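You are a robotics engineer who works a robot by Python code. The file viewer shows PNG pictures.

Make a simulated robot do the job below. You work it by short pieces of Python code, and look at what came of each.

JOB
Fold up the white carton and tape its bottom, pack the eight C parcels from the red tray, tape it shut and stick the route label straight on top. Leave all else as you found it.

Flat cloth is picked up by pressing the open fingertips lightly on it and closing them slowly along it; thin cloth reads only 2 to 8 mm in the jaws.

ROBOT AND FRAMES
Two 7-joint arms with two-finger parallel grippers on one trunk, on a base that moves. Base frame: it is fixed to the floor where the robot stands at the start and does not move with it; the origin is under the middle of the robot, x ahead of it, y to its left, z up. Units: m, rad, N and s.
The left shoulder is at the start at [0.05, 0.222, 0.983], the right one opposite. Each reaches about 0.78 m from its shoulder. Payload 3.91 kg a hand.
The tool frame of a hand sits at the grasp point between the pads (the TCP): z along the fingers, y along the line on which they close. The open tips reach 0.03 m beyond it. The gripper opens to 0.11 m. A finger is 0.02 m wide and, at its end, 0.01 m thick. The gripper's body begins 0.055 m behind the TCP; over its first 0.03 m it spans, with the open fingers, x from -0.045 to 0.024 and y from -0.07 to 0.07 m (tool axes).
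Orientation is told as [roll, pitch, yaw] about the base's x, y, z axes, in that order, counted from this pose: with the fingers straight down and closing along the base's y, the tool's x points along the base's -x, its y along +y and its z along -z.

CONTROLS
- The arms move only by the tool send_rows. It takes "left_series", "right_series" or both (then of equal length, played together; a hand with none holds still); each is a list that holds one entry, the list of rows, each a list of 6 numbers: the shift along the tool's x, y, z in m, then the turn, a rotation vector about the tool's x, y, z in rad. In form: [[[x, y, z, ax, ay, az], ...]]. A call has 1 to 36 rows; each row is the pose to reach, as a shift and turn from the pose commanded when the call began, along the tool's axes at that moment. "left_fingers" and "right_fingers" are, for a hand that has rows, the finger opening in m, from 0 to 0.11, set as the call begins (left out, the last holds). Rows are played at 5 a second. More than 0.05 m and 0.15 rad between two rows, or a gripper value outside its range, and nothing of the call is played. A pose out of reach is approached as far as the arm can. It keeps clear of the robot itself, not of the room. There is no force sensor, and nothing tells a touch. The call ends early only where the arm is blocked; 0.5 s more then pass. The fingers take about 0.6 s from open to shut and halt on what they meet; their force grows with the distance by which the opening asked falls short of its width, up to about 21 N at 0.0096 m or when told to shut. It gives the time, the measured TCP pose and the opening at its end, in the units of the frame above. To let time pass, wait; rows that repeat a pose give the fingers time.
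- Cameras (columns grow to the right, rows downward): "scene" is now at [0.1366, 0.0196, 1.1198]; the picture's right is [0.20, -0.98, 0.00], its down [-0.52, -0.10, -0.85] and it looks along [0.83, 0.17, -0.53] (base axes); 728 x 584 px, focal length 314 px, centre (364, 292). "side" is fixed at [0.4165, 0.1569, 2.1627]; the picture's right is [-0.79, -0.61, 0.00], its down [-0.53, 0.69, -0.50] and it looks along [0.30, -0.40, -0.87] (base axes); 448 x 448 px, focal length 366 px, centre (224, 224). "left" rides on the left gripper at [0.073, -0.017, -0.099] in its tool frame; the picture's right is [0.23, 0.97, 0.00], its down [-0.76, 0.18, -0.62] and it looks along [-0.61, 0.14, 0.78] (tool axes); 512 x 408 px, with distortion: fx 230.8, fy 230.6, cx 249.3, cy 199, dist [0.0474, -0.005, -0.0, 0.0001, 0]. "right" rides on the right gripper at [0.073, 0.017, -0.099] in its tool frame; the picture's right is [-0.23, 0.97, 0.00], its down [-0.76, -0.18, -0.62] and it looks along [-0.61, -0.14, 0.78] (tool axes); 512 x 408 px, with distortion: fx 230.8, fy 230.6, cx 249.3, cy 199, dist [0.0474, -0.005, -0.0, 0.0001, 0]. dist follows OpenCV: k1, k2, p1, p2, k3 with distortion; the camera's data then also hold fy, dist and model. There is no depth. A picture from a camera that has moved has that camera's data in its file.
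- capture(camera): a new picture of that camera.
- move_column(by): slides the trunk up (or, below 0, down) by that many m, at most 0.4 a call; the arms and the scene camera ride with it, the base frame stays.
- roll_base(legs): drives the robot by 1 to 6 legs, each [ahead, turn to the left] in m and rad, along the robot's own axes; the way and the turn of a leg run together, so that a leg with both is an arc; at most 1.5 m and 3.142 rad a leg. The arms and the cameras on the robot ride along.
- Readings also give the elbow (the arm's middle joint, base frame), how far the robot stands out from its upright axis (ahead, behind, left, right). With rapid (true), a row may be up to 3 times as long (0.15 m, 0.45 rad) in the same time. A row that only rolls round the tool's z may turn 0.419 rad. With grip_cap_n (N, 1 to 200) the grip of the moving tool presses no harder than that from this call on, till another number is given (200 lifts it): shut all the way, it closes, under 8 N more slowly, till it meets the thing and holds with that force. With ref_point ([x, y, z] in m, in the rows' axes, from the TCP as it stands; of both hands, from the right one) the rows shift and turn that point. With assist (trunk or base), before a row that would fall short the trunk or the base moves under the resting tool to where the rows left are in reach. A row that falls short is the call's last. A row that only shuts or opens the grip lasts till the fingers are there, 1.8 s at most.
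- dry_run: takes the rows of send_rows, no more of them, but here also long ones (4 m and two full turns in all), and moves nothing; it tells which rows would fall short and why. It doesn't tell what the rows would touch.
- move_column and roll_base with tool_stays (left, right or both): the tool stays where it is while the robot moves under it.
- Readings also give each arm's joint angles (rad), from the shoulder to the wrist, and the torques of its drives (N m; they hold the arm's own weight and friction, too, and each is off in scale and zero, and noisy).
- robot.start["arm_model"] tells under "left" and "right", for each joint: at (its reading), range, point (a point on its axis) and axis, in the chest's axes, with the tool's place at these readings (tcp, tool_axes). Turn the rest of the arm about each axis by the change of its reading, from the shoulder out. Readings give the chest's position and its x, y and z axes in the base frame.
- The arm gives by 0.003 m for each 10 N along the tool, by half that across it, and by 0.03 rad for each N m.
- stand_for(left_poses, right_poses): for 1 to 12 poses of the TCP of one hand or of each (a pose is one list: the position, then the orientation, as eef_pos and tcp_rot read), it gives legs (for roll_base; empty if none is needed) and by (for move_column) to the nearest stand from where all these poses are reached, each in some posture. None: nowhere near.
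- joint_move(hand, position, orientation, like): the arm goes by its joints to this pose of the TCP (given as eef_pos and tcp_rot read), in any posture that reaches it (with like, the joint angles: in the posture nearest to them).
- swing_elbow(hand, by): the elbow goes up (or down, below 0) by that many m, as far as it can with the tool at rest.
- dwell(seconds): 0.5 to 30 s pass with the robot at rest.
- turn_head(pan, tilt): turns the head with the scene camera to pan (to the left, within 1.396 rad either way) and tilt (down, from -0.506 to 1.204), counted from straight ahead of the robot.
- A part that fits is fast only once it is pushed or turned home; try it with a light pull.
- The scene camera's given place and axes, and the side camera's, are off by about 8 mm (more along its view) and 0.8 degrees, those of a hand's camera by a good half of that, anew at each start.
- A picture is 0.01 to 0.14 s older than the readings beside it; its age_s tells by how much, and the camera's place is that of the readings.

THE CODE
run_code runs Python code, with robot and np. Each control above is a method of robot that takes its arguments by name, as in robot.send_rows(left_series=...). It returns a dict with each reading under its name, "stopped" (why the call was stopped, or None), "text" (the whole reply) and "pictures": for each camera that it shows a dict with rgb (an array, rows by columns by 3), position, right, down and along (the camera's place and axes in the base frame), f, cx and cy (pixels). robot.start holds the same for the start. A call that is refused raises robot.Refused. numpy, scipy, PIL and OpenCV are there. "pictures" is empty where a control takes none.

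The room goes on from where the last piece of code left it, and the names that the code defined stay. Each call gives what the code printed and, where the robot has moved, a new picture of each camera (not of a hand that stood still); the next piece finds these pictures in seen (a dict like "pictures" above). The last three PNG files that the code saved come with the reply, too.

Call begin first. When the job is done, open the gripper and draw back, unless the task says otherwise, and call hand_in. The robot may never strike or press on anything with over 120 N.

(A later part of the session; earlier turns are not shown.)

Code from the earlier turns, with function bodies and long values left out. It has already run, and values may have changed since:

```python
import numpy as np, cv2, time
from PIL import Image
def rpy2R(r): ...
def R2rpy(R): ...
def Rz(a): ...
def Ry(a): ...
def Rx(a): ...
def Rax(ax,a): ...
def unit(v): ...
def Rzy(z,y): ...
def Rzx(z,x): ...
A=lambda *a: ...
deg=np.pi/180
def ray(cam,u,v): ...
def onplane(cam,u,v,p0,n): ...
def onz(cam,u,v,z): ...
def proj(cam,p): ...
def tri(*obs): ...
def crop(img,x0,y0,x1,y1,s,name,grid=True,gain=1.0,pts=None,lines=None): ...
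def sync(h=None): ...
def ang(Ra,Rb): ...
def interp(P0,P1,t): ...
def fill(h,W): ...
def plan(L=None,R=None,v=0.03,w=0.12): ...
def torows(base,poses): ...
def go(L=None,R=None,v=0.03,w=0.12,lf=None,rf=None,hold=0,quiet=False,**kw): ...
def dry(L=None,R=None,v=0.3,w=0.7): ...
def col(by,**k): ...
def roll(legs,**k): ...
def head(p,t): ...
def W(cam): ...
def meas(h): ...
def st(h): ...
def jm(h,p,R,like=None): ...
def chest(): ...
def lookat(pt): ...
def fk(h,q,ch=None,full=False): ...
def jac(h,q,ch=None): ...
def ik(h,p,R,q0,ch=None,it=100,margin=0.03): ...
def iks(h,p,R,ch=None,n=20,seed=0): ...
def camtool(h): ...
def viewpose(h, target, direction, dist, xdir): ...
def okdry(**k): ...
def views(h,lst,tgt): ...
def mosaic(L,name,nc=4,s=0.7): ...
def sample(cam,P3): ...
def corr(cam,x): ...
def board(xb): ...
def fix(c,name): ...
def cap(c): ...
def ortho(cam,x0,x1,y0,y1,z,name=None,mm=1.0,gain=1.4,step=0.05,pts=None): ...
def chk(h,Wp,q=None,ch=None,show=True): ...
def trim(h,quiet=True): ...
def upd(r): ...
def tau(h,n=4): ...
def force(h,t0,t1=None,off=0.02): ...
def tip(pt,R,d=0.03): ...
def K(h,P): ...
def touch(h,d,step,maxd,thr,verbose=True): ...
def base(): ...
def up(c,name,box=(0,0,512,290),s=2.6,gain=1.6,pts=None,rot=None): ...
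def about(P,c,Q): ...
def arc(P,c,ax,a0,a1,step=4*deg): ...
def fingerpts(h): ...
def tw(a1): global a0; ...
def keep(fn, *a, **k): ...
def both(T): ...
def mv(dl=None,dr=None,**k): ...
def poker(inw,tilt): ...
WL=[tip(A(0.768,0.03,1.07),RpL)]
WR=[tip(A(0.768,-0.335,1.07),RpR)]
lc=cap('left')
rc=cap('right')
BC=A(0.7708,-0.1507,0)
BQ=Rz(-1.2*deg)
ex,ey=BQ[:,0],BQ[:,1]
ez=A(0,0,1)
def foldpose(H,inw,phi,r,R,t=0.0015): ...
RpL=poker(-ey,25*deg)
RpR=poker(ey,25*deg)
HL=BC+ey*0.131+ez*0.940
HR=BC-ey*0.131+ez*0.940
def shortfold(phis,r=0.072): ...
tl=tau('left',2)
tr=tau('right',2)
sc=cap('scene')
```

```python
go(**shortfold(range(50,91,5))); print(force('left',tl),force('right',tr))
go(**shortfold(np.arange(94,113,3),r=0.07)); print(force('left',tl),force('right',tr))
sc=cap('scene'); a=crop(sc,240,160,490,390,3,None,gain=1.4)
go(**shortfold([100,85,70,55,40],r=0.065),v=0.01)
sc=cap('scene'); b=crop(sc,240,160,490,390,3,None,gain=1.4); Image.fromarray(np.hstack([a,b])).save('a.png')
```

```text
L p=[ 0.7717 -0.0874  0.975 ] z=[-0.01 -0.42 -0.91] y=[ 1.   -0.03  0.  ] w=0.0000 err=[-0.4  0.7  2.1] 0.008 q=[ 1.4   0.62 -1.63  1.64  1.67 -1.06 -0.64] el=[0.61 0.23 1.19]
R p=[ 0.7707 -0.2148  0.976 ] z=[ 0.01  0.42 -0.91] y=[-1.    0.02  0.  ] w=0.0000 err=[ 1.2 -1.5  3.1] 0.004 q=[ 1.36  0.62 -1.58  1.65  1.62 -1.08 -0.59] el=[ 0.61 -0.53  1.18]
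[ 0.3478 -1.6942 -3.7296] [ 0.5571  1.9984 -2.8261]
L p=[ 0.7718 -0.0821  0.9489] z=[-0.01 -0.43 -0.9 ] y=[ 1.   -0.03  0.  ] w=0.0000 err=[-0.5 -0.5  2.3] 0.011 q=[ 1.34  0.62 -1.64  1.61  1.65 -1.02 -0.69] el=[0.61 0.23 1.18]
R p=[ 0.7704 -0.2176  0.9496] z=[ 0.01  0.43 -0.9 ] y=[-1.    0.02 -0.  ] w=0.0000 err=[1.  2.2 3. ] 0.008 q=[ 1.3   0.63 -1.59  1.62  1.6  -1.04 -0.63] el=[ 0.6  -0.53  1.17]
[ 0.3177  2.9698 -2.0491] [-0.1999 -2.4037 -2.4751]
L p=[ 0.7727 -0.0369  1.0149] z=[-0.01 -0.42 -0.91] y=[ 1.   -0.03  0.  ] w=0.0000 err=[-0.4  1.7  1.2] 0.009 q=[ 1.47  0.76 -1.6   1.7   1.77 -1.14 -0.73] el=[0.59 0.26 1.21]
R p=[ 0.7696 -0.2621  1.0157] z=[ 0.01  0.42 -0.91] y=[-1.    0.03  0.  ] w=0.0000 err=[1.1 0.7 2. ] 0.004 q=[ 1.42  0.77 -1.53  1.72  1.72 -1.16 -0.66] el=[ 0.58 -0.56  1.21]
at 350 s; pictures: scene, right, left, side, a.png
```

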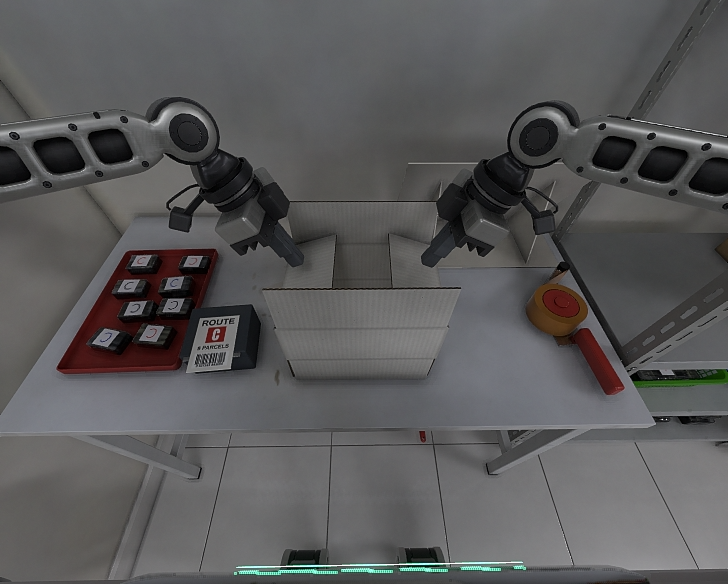

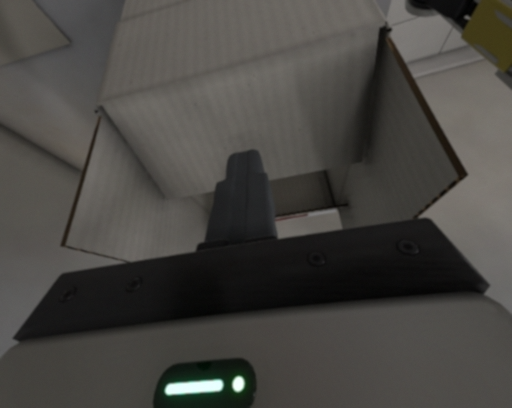

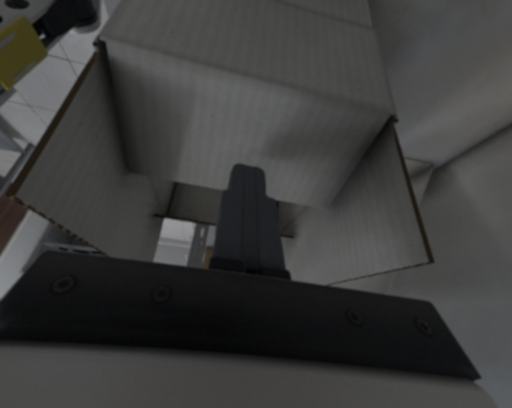

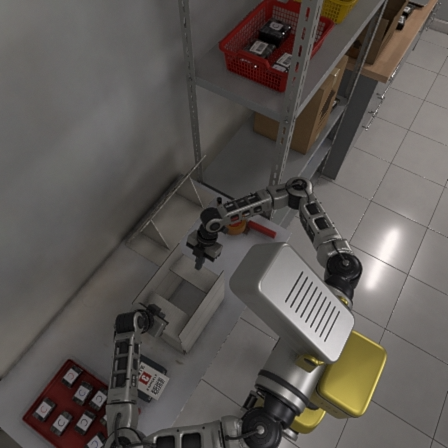

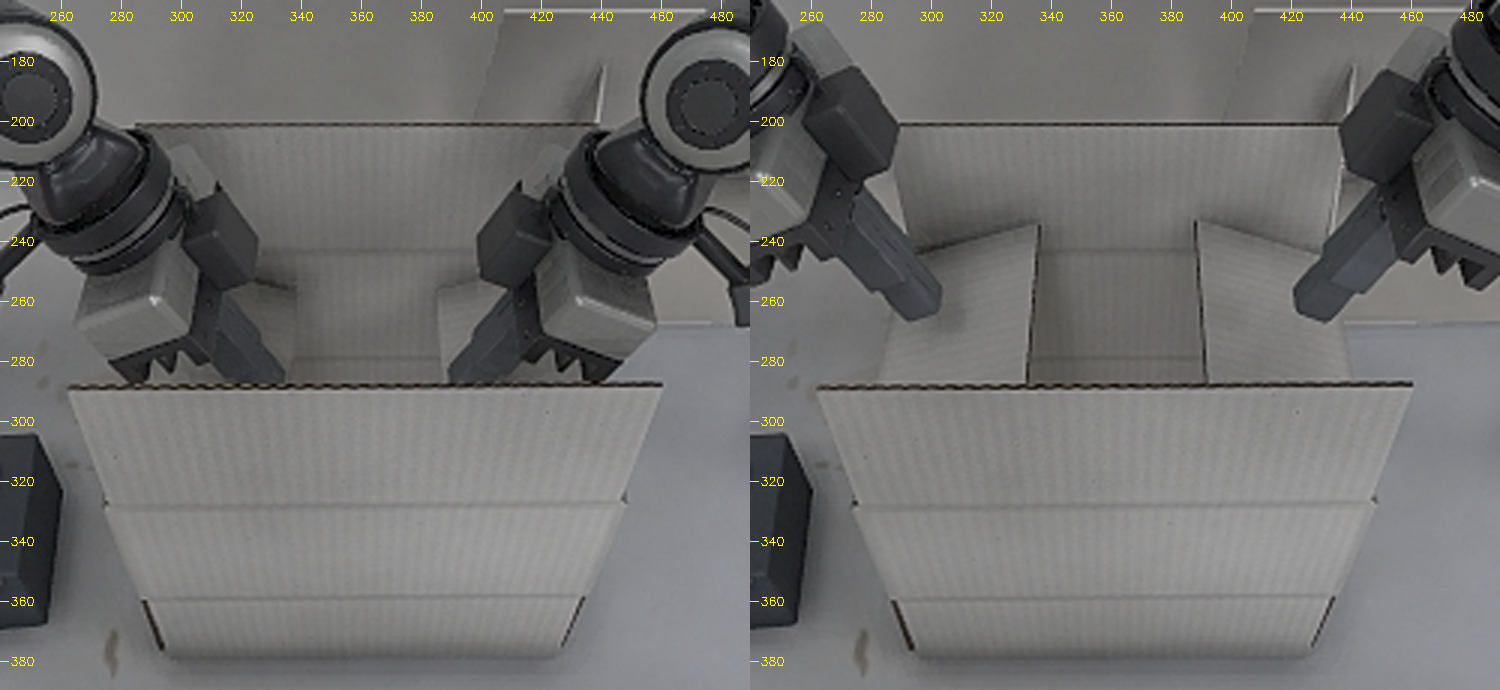

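```python
print(onplane(sc,336,234.5,A(0.859,0,0),A(1,0,0)),onplane(sc,388.5,233.5,A(0.857,0,0),A(1,0,0)))
go(**shortfold([55,70,80,90,97,104,110,115,120,124,127,129],r=0.068),hold=2)
go(**shortfold([122,112,100,88,76,64,50],r=0.064),v=0.01)
mv(A(0,0.02,0.06),A(0,-0.02,0.06),quiet=True)
sc=cap('scene'); crop(sc,240,160,490,390,4.5,'a.png',gain=1.4)
```

```text
[ 0.859  -0.1046  0.9667] [ 0.857  -0.1985  0.97  ]
L p=[ 0.7702 -0.0677  0.9318] z=[-0.01 -0.43 -0.9 ] y=[ 1.   -0.03  0.  ] w=0.0000 err=[-2.3  2.2  2. ] 0.011 q=[ 1.33  0.64 -1.68  1.6   1.66 -0.98 -0.72] el=[0.61 0.23 1.18]
R p=[ 0.7698 -0.2303  0.9308] z=[ 0.01  0.43 -0.9 ] y=[-1.    0.02 -0.  ] w=0.0000 err=[0.6 1.2 1. ] 0.006 q=[ 1.28  0.65 -1.6   1.61  1.6  -1.01 -0.67] el=[ 0.59 -0.54  1.16]
L p=[ 0.7725 -0.0445  1.0067] z=[-0.01 -0.42 -0.91] y=[ 1.   -0.03  0.  ] w=0.0000 err=[-0.5  1.5  1.4] 0.009 q=[ 1.44  0.74 -1.59  1.69  1.74 -1.14 -0.71] el=[0.6  0.26 1.21]
R p=[ 0.768  -0.2547  1.0049] z=[ 0.01  0.42 -0.91] y=[-1.    0.02 -0.  ] w=0.0000 err=[-0.6  0.6 -0.4] 0.003 q=[ 1.4   0.75 -1.54  1.71  1.7  -1.14 -0.65] el=[ 0.59 -0.56  1.2 ]
at 357 s; pictures: scene, right, left, side, a.png
```

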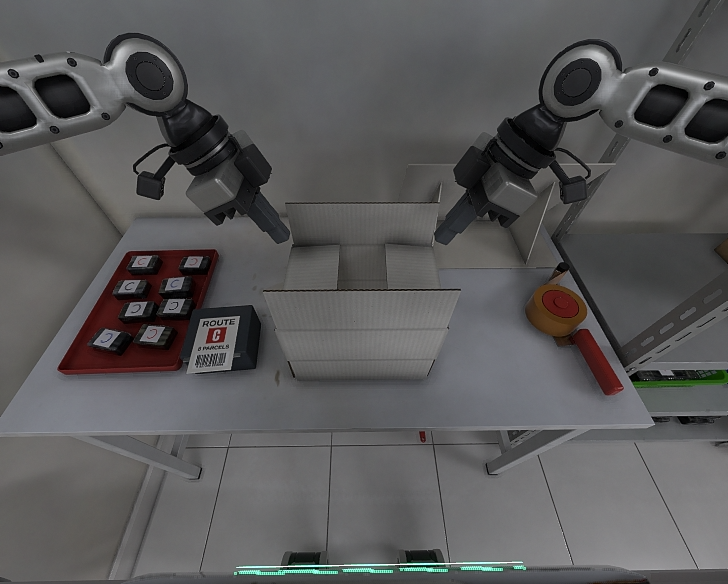

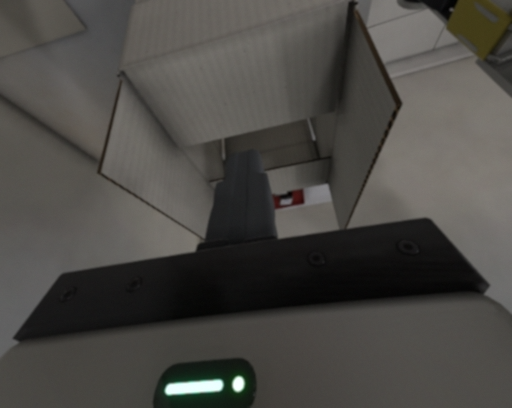

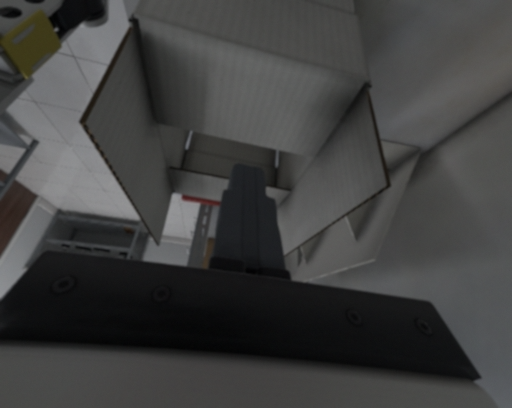

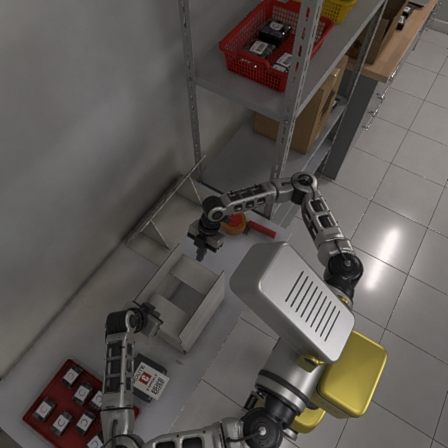

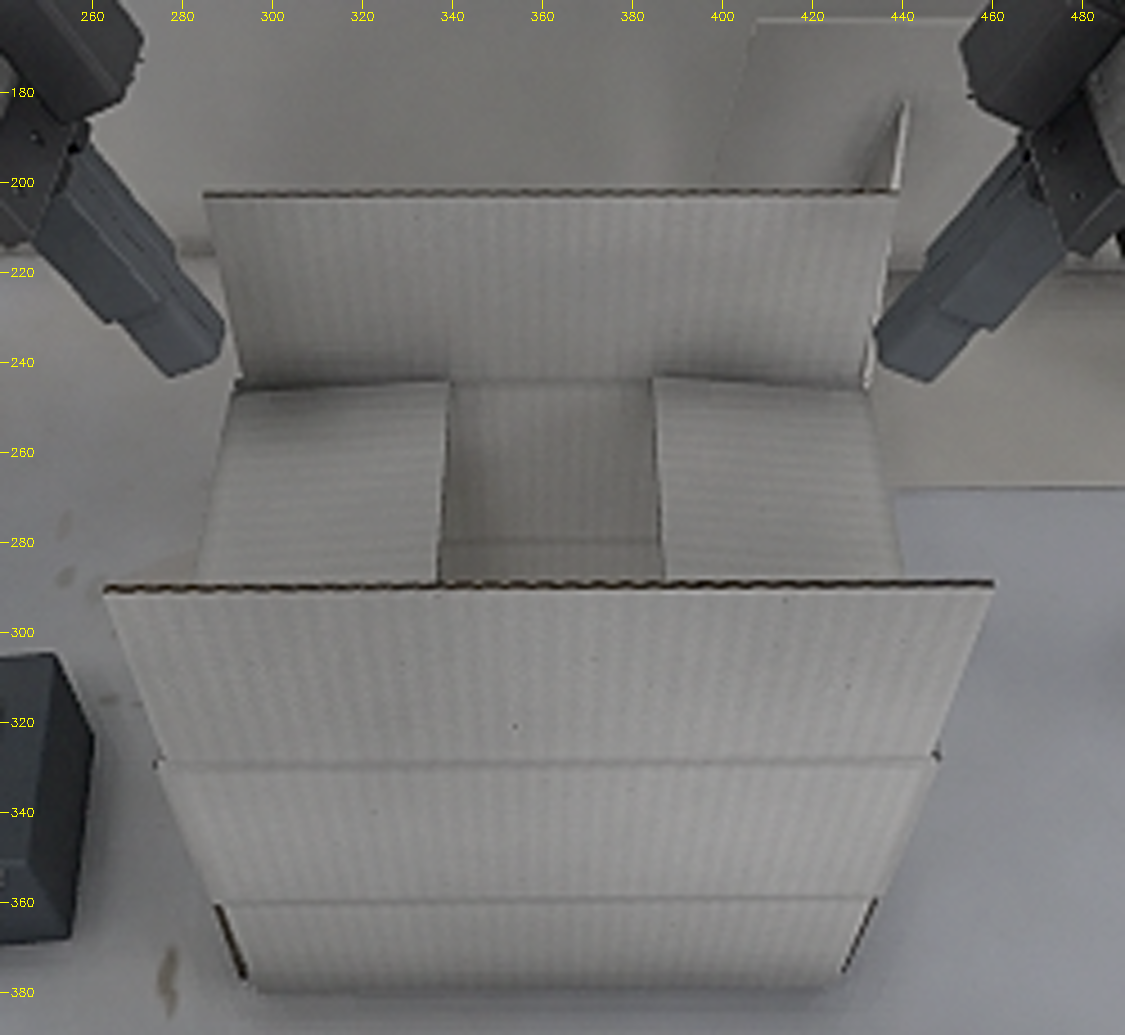

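```python
mv(A(0,0.03,0.05),A(0,-0.03,0.05),quiet=True)
roll([[0.045,0]]); print(base())
sc=cap('scene'); ortho(sc,0.6,1.0,-0.4,0.1,1.0325,'a.png',mm=0.6,step=0.02)
def foldpose(H,inw,phi,r,R,t=0.0015):
    d=inw*np.sin(phi)+ez*np.cos(phi); n=-inw*np.cos(phi)+ez*np.sin(phi)
    E=H+r*d+t*n
    sx=np.clip((R[:,0]@n)/0.1,-1,1); sy=np.clip((R[:,1]@n)/0.1,-1,1)
    return tip(E+0.01*(sx*R[:,0]+sy*R[:,1]),R)
def longfold(phis,r=0.07,zh=0.9435):
    RfL=Rzx(-ex*0.17-ey*0.64-ez*0.76,ey); RfR=Rzx(ex*0.17+ey*0.64-ez*0.76,-ey)
    HF=BC+ex*0.091+ez*zh+ey*0.008; HN=BC-ex*0.091+ez*zh-ey*0.008
    return dict(L=[foldpose(HF,-ex,a*deg,r,RfL) for a in phis],R=[foldpose(HN,ex,a*deg,r,RfR) for a in phis])
B=longfold([-14,0,30,60,90])
B['L']=[(B['L'][0][0]+A(0,0.02,0.07),B['L'][0][1])]+B['L']; B['R']=[(B['R'][0][0]+A(0,-0.02,0.07),B['R'][0][1])]+B['R']
print(dry(**B)); chk('left',B['L']); chk('right',B['R'])
```

```text
base [0.3619, -0.1179, 0.077] [0.518, 0.293, 0.5, 0.503]
[ 0.3502 -0.149  -0.0103]
right hand would fall short: row 1 (row 1: joint 4 at its end (1 is at the shoulder); short by 0.004 m and 0.0 rad; another posture of the arm reaches the last pose; with assist the robot looks for a place from which the rows are in reach)
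True [ 0.895 -0.105  1.101] [ 1.5   0.4  -1.42  1.04  2.12 -1.4  -0.91] [0.69 0.17 1.22]
True [ 0.895 -0.125  1.031] [ 1.38  0.33 -1.45  0.98  2.08 -1.3  -0.98] [0.69 0.15 1.19]
True [ 0.88  -0.134  1.04 ] [ 1.4   0.37 -1.46  1.1   2.08 -1.26 -0.91] [0.69 0.16 1.2 ]
True [ 0.845 -0.133  1.032] [ 1.37  0.47 -1.48  1.32  2.04 -1.17 -0.81] [0.67 0.19 1.19]
True [ 0.819 -0.132  1.006] [ 1.32  0.52 -1.51  1.44  2.   -1.09 -0.77] [0.67 0.21 1.18]
True [ 0.789 -0.132  0.976] [ 1.27  0.57 -1.55  1.56  1.94 -1.   -0.74] [0.65 0.22 1.17]
False [ 0.646 -0.196  1.101] [ 1.41  0.94 -1.4   2.48  1.38 -0.98 -0.06] [ 0.59 -0.6   1.22]
True [ 0.646 -0.176  1.031] [ 1.23  0.87 -1.55  2.46  1.01 -0.91  0.03] [ 0.6  -0.58  1.17]
True [ 0.662 -0.168  1.04 ] [ 1.27  0.82 -1.53  2.41  1.07 -0.92  0.01] [ 0.61 -0.58  1.18]
True [ 0.697 -0.168  1.032] [ 1.28  0.81 -1.53  2.28  1.16 -0.86 -0.12] [ 0.61 -0.57  1.18]
True [ 0.723 -0.169  1.006] [ 1.25  0.78 -1.56  2.16  1.18 -0.8  -0.22] [ 0.61 -0.57  1.17]
True [ 0.753 -0.17   0.976] [ 1.22  0.74 -1.59  2.    1.23 -0.73 -0.35] [ 0.62 -0.56  1.16]
at 359 s; pictures: scene, right, left, side, a.png
```

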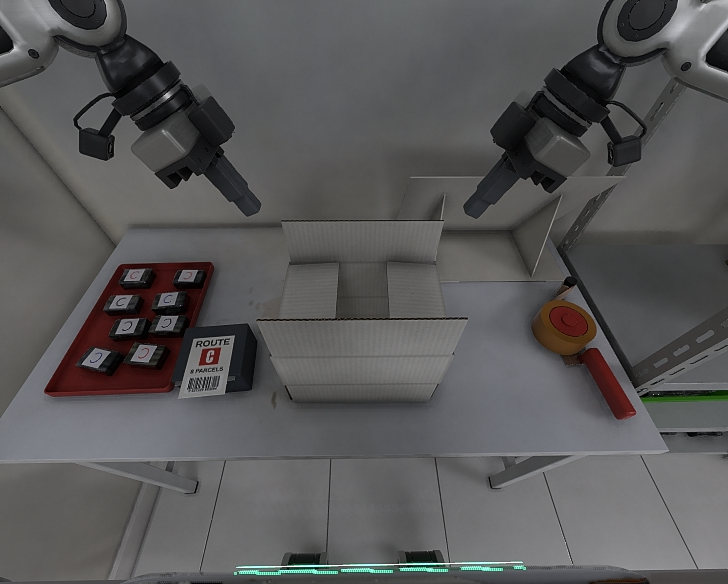

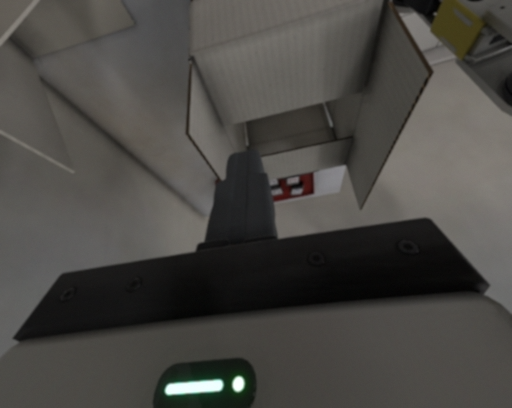

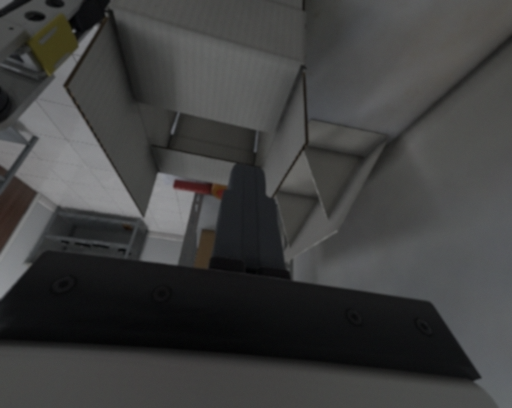

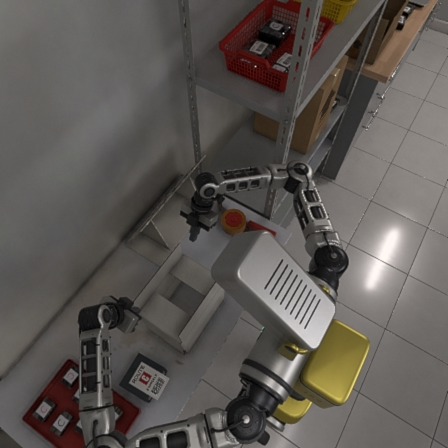

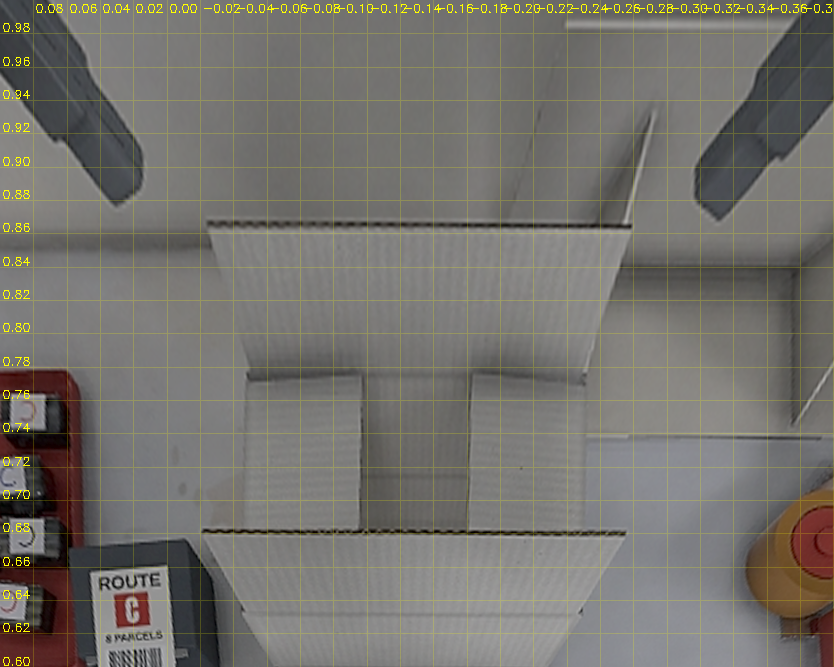

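```python
roll([[-0.022,0]]); print(base())
BC=A(0.772,-0.150,0); BQ=Rz(-0.6*deg); ex,ey=BQ[:,0],BQ[:,1]
B=longfold([-14])
B['L']=[(B['L'][0][0]+A(0,0.02,0.07),B['L'][0][1])]+B['L']; B['R']=[(B['R'][0][0]+A(0,-0.02,0.07),B['R'][0][1])]+B['R']
if okdry(**B):
    go(**B,v=0.02); trim('left'); trim('right')
    tl=tau('left',2); tr=tau('right',2)
    go(**longfold(range(-10,21,3))); print(force('left',tl),force('right',tr))
sc=cap('scene'); crop(sc,200,120,530,420,3.5,'a.png',gain=1.4)
```

```text
base [0.3452, -0.1157, 0.083] [0.518, 0.293, 0.5, 0.503]
[ 0.3338 -0.1454 -0.0043]
L p=[ 0.8989 -0.1234  1.0294] z=[-0.18 -0.63 -0.75] y=[ 0.98 -0.01 -0.22] w=0.0000 err=[ 2.6 -0.4 -1.1] 0.002 q=[ 1.38  0.24 -1.41  0.77  2.07 -1.36 -1.07] el=[0.67 0.13 1.19]
R p=[ 0.6509 -0.1768  1.0326] z=[ 0.18  0.63 -0.75] y=[-0.98  0.01 -0.22] w=0.0000 err=[3.1 0.1 2.1] 0.004 q=[ 1.28  0.86 -1.56  2.38  1.1  -0.86 -0.06] el=[ 0.58 -0.58  1.18]
L p=[ 0.8594 -0.131   1.0377] z=[-0.17 -0.63 -0.75] y=[ 0.98 -0.01 -0.21] w=0.0000 err=[2.6 0.5 1.3] 0.008 q=[ 1.38  0.39 -1.44  1.12  2.05 -1.24 -0.89] el=[0.66 0.17 1.19]
R p=[ 0.6849 -0.1675  1.0348] z=[ 0.17  0.63 -0.75] y=[-0.98  0.01 -0.21] w=0.0000 err=[-2.2  1.  -1.6] 0.009 q=[ 1.34  0.8  -1.57  2.24  1.24 -0.83 -0.17] el=[ 0.59 -0.57  1.19]
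[-4.9262 -1.0681 -0.1145] [ 5.9331 -0.6263  0.4801]
at 371 s; pictures: scene, right, left, side, a.png
```

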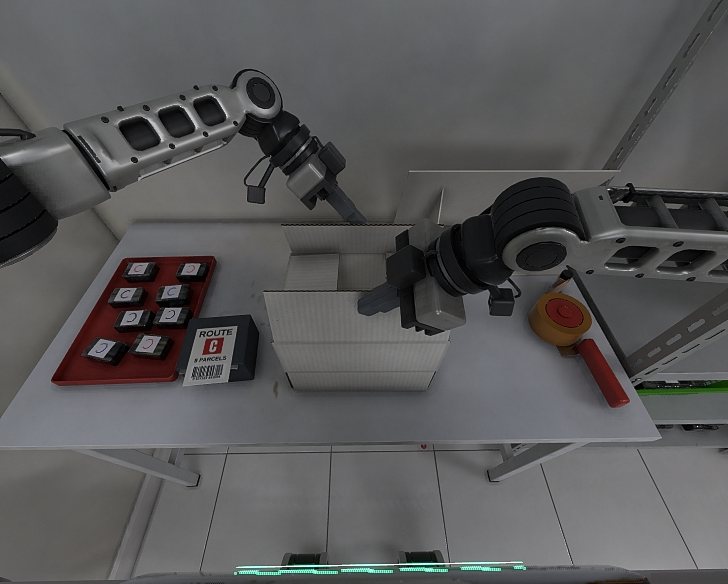

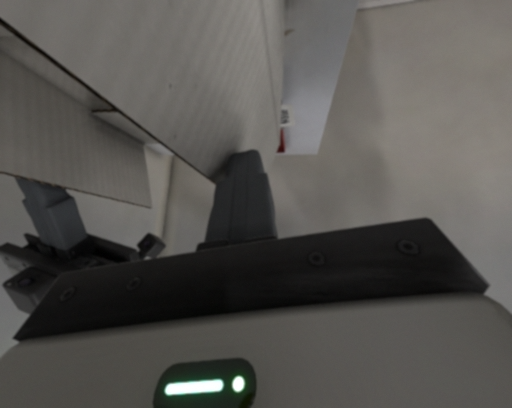

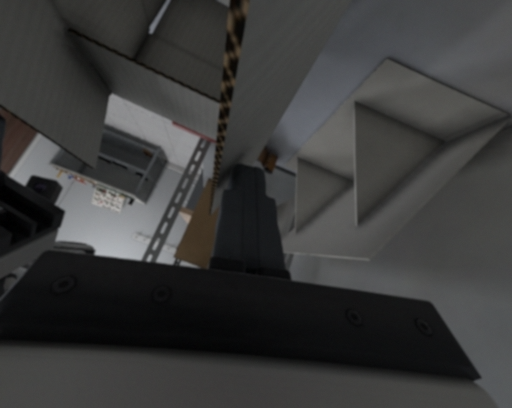

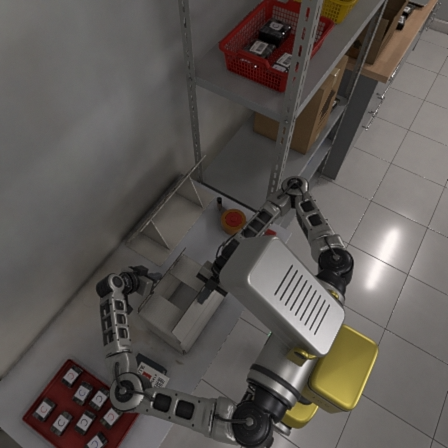

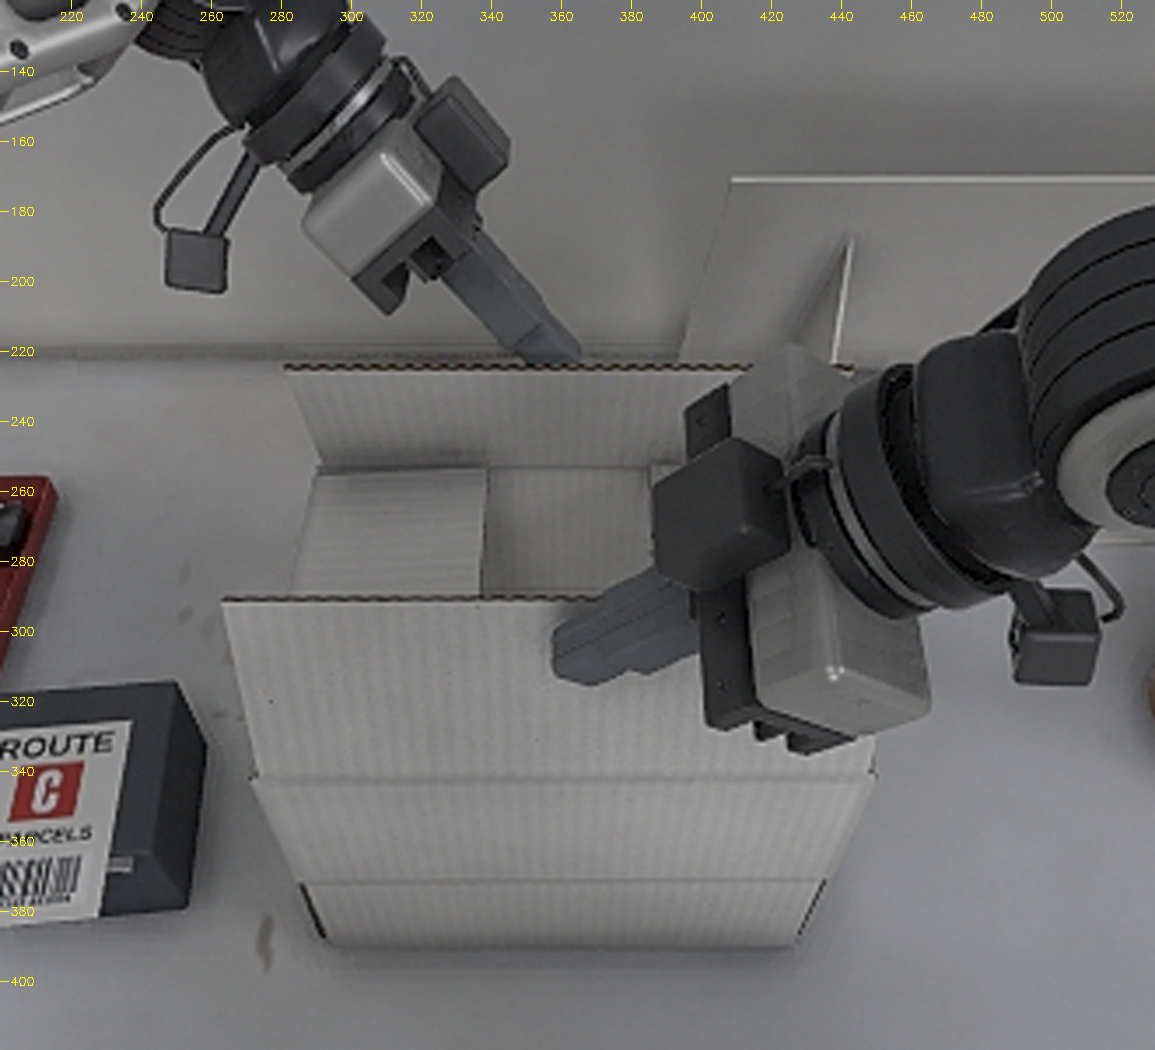

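```python
go(**longfold(range(24,61,4))); print(force('left',tl),force('right',tr))
go(**longfold(range(64,85,4))); print(force('left',tl),force('right',tr))
for a in (87,90,92):
    go(**longfold([a])); print(a,force('left',tl),force('right',tr))
sc=cap('scene'); crop(sc,220,170,510,420,4,'a.png',gain=1.4)
```

```text
L p=[ 0.8188 -0.1306  1.0084] z=[-0.17 -0.63 -0.76] y=[ 0.98 -0.   -0.21] w=0.0000 err=[-0.7  0.6  2. ] 0.009 q=[ 1.31  0.48 -1.46  1.34  1.99 -1.14 -0.8 ] el=[0.65 0.2  1.17]
R p=[ 0.7243 -0.1683  1.0088] z=[ 0.18  0.64 -0.75] y=[-0.98  0.01 -0.22] w=0.0000 err=[-0.2  0.5  2.4] 0.006 q=[ 1.3   0.76 -1.58  2.07  1.29 -0.77 -0.32] el=[ 0.6  -0.56  1.18]
[-1.8136 -2.7343 -3.7683] [ 2.8804  0.0947 -1.8995]
L p=[ 0.7911 -0.1309  0.9867] z=[-0.16 -0.64 -0.76] y=[ 0.98  0.   -0.21] w=0.0000 err=[ 0.7 -0.   3.4] 0.015 q=[ 1.27  0.54 -1.5   1.48  1.94 -1.05 -0.75] el=[0.64 0.21 1.17]
R p=[ 0.7533 -0.1703  0.9852] z=[ 0.17  0.64 -0.75] y=[-0.98  0.01 -0.21] w=0.0000 err=[-0.3 -1.2  1.9] 0.006 q=[ 1.26  0.72 -1.59  1.93  1.36 -0.72 -0.46] el=[ 0.6  -0.55  1.17]
[-3.3133 -0.5222 -3.634 ] [ 3.2511 -2.3754 -0.3185]
L p=[ 0.7908 -0.1316  0.984 ] z=[-0.16 -0.64 -0.76] y=[ 0.98 -0.   -0.21] w=0.0000 err=[ 0.8 -0.7  4.3] 0.014 q=[ 1.27  0.54 -1.5   1.48  1.94 -1.04 -0.76] el=[0.64 0.21 1.17]
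R p=[ 0.7537 -0.1708  0.9805] z=[ 0.17  0.64 -0.75] y=[-0.98  0.01 -0.22] w=0.0000 err=[-0.3 -1.6  0.8] 0.006 q=[ 1.25  0.72 -1.6   1.92  1.35 -0.72 -0.46] el=[ 0.6  -0.55  1.17]
87 [-2.79   -1.081  -3.7152] [ 3.0114 -0.799  -0.946 ]
L p=[ 0.7903 -0.1316  0.9801] z=[-0.17 -0.63 -0.76] y=[ 0.98 -0.   -0.21] w=0.0000 err=[ 0.4 -0.7  4.1] 0.010 q=[ 1.26  0.54 -1.5   1.47  1.94 -1.04 -0.76] el=[0.64 0.21 1.16]
R p=[ 0.7544 -0.1696  0.9772] z=[ 0.17  0.64 -0.75] y=[-0.98  0.01 -0.22] w=0.0000 err=[ 0.3 -0.5  1.2] 0.003 q=[ 1.24  0.72 -1.6   1.92  1.34 -0.71 -0.46] el=[ 0.6  -0.55  1.17]
90 [-1.2171 -1.0407 -3.7637] [ 0.8588 -0.9908 -0.6058]
L p=[ 0.7897 -0.1306  0.9771] z=[-0.17 -0.64 -0.75] y=[ 0.98 -0.01 -0.22] w=0.0000 err=[-0.2  0.3  3.5] 0.005 q=[ 1.25  0.54 -1.5   1.46  1.94 -1.04 -0.77] el=[0.64 0.21 1.16]
R p=[ 0.7541 -0.1695  0.9743] z=[ 0.17  0.64 -0.75] y=[-0.98  0.01 -0.22] w=0.0000 err=[-0.  -0.4  0.7] 0.005 q=[ 1.24  0.72 -1.6   1.91  1.34 -0.71 -0.47] el=[ 0.61 -0.55  1.16]
92 [-0.0569  0.1934 -3.9881] [ 0.2033 -1.7188  0.1415]
at 377 s; pictures: scene, right, left, side, a.png
```

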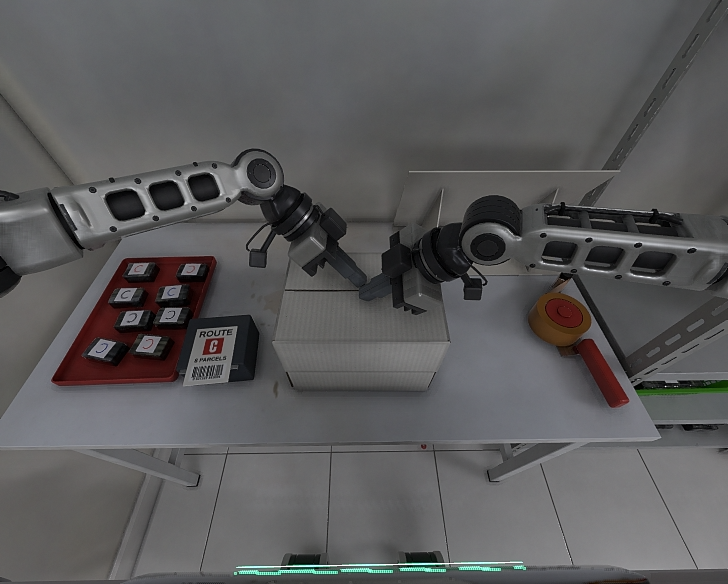

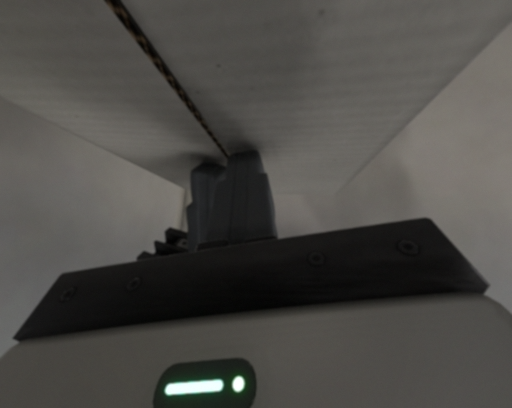

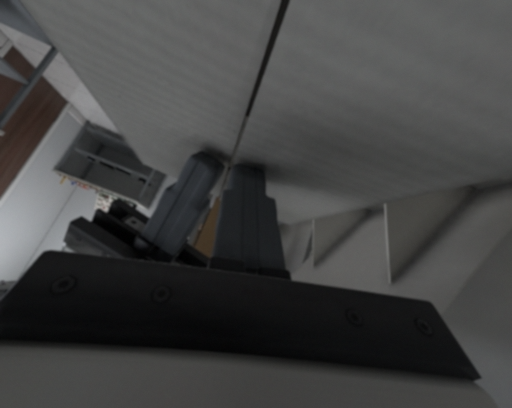

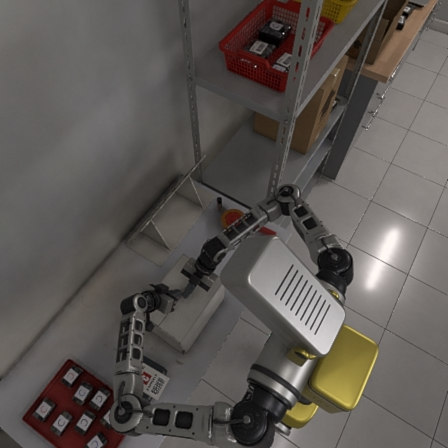

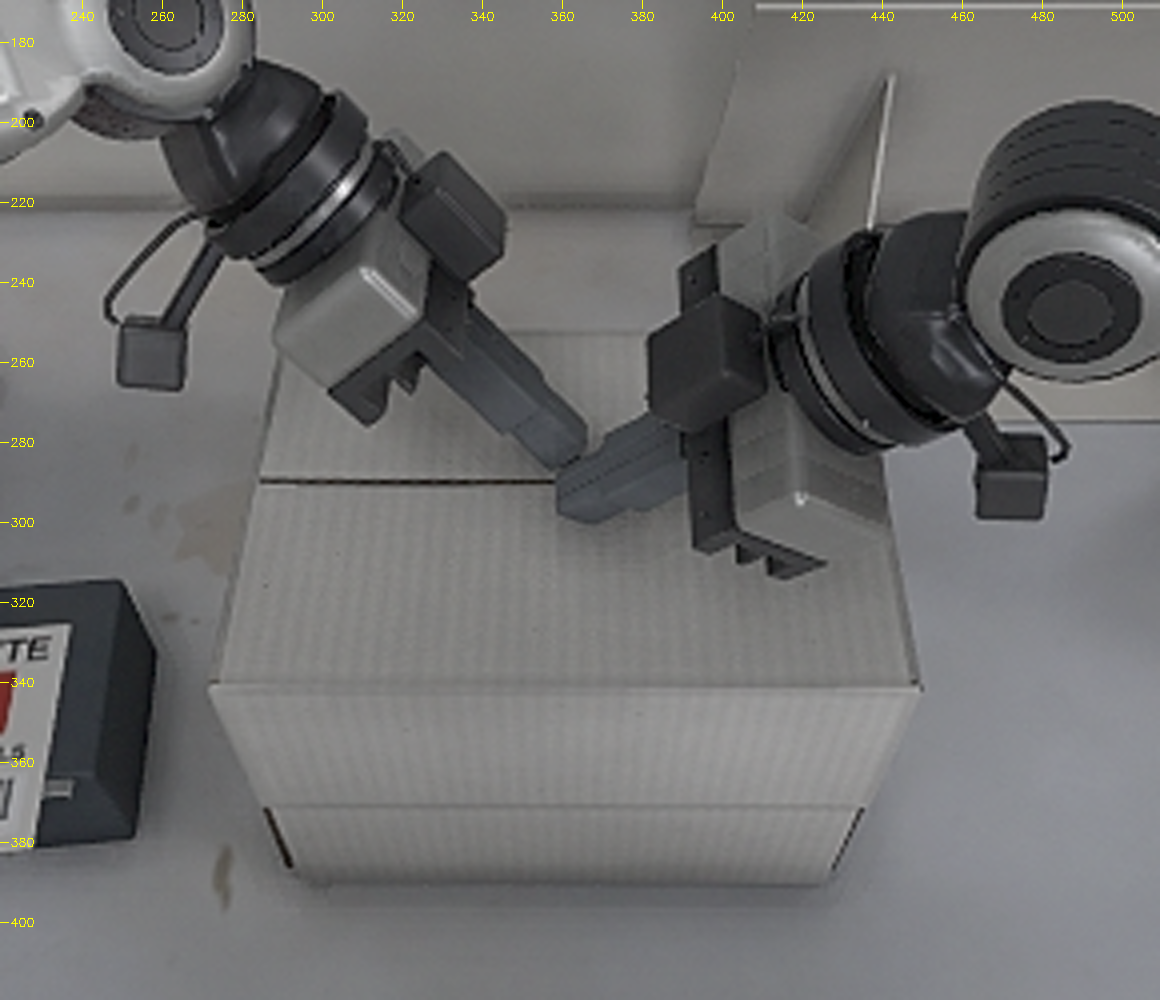

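```python
tl=tau('left',3); tr=tau('right',3)
for a in (93.5,95,96.5,98,99.5,101):
    go(**longfold([a]),quiet=True); Fl,Fr=force('left',tl),force('right',tr); print(a,meas('left')[0],meas('right')[0],np.round(Fl,1),np.round(Fr,1))
    if Fl[2]+Fr[2]<-7: break
lc=cap('left'); up(lc,'b.png'); 
upd(robot.dwell(seconds=10)); print(force('left',tl),force('right',tr))
go(**longfold([90,84,78,72,66,60,54,48,42,34,25],r=0.072))
sc=cap('scene'); crop(sc,220,170,510,420,4,'a.png',gain=1.4)
```

```text
93.5 [ 0.7897 -0.131   0.9741] [ 0.7539 -0.1705  0.973 ] [ 0.  -0.3 -0.1] [ 0.4  0.4 -0.5]
95 [ 0.7893 -0.1305  0.9746] [ 0.7539 -0.1705  0.9726] [-0.5 -0.4 -0.1] [ 1.1  1.1 -2.3]
96.5 [ 0.7893 -0.1305  0.9741] [ 0.7543 -0.1698  0.972 ] [ 0.2 -0.4 -1.6] [ 1.6  1.8 -4.5]
98 [ 0.7896 -0.1317  0.9719] [ 0.7542 -0.1699  0.9718] [ 1.5 -1.3 -4.4] [-0.4  2.2 -6.9]
[ 0.0711 -0.8864 -4.055 ] [-0.677   1.2609 -6.9555]
L p=[ 0.8492 -0.13    1.0358] z=[-0.17 -0.63 -0.76] y=[ 0.98 -0.01 -0.22] w=0.0000 err=[-1.1  1.5 -0.2] 0.004 q=[ 1.37  0.41 -1.44  1.18  2.03 -1.24 -0.85] el=[0.66 0.18 1.19]
R p=[ 0.6916 -0.1691  1.0342] z=[ 0.17  0.63 -0.75] y=[-0.98  0.01 -0.22] w=0.0000 err=[-2.1 -0.6 -1.8] 0.003 q=[ 1.34  0.8  -1.56  2.22  1.25 -0.83 -0.19] el=[ 0.59 -0.57  1.19]
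at 394 s; pictures: scene, right, left, side, b.png, a.png
```

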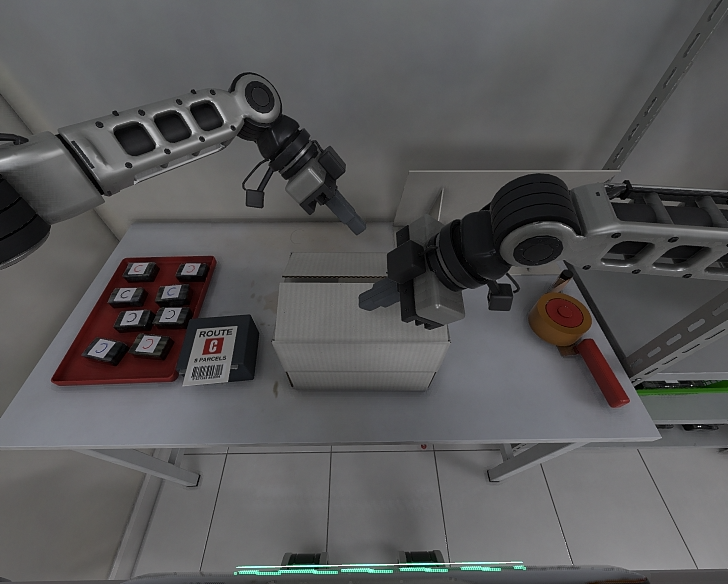

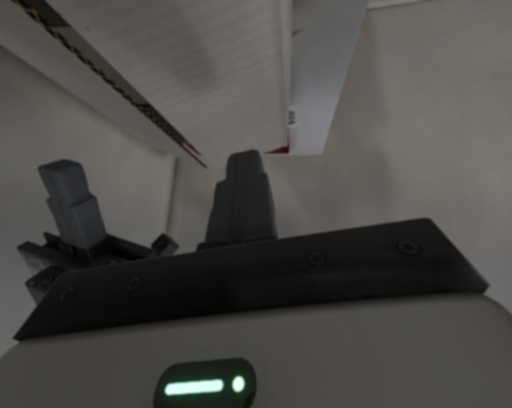

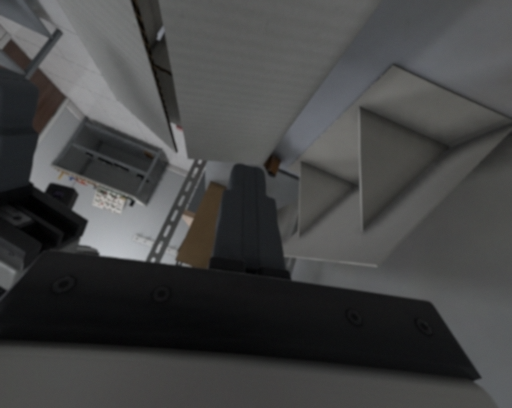

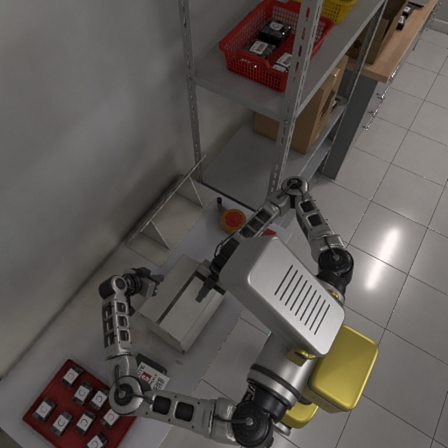

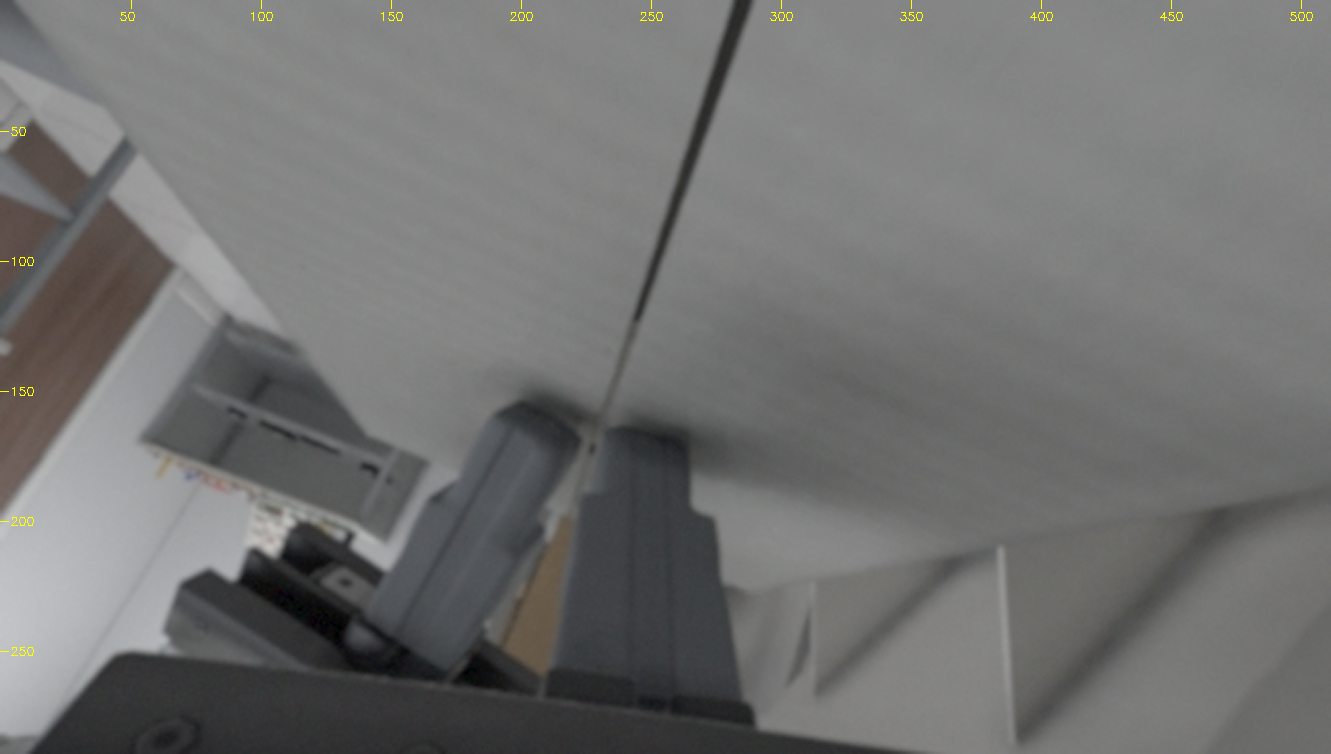

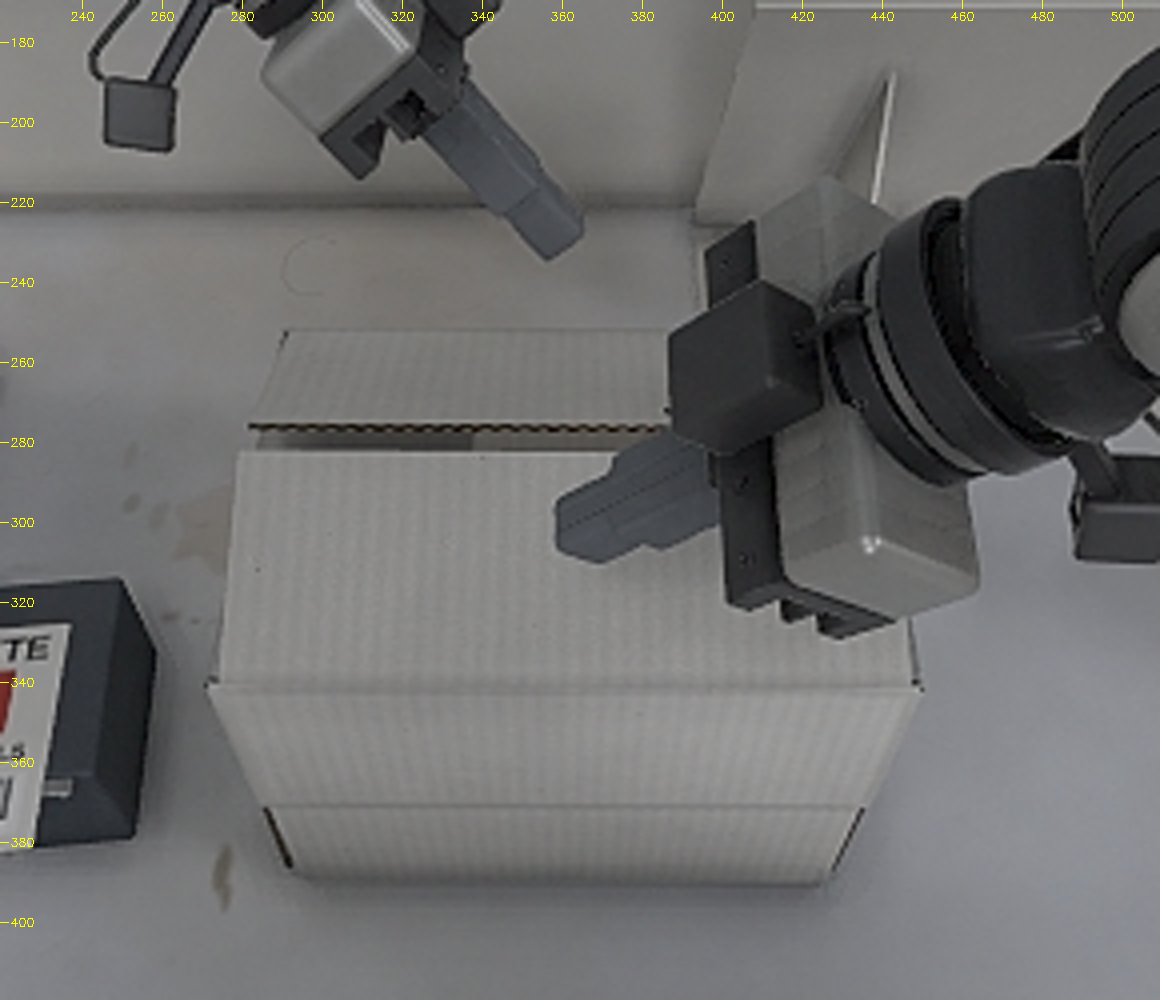

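```python
mv(A(-0.05,0.12,0.1),A(0.0,-0.1,0.08),quiet=True)
HV=[]
for d,dist,xd in [(A(0.15,-0.55,-1),0.27,A(1,0,0)),(A(0.1,-0.05,-1),0.27,A(1,0,0))]:
    PR=viewpose('right',A(0.69,-0.62,0.78),d,dist,xd); print(PR[0],PR[1][:,2])
    if okdry(R=PR): go(R=PR); upd(robot.dwell(seconds=0.5)); HV.append(cap('right'))
lookat(A(0.75,-0.6,0.78)); upd(robot.dwell(seconds=0.5))
for i,c in enumerate(HV): up(c,'ab'[i]+'.png',box=(100,0,420,250),s=4)
```

```text
[ 0.6315 -0.5343  0.9005] [ 0.4303 -0.435  -0.7909]
R p=[ 0.6325 -0.5355  0.9007] z=[ 0.43 -0.44 -0.79] y=[ 0.01 -0.87  0.48] w=0.0000 err=[ 1.  -1.2  0.2] 0.009 q=[ 1.09  1.44 -1.96  2.33  0.22 -1.33 -1.92] el=[ 0.43 -0.66  1.21]
[ 0.6361 -0.5956  0.9276] [ 0.402  -0.0457 -0.9145]
R p=[ 0.6366 -0.5958  0.9262] z=[ 0.4  -0.04 -0.91] y=[ 0.01 -1.    0.05] w=0.0000 err=[ 0.5 -0.2 -1.4] 0.006 q=[ 1.18  1.82 -1.79  2.15  0.99 -0.68 -2.56] el=[ 0.33 -0.67  1.25]
at 405 s; pictures: scene, right, left, side, a.png, b.png
```

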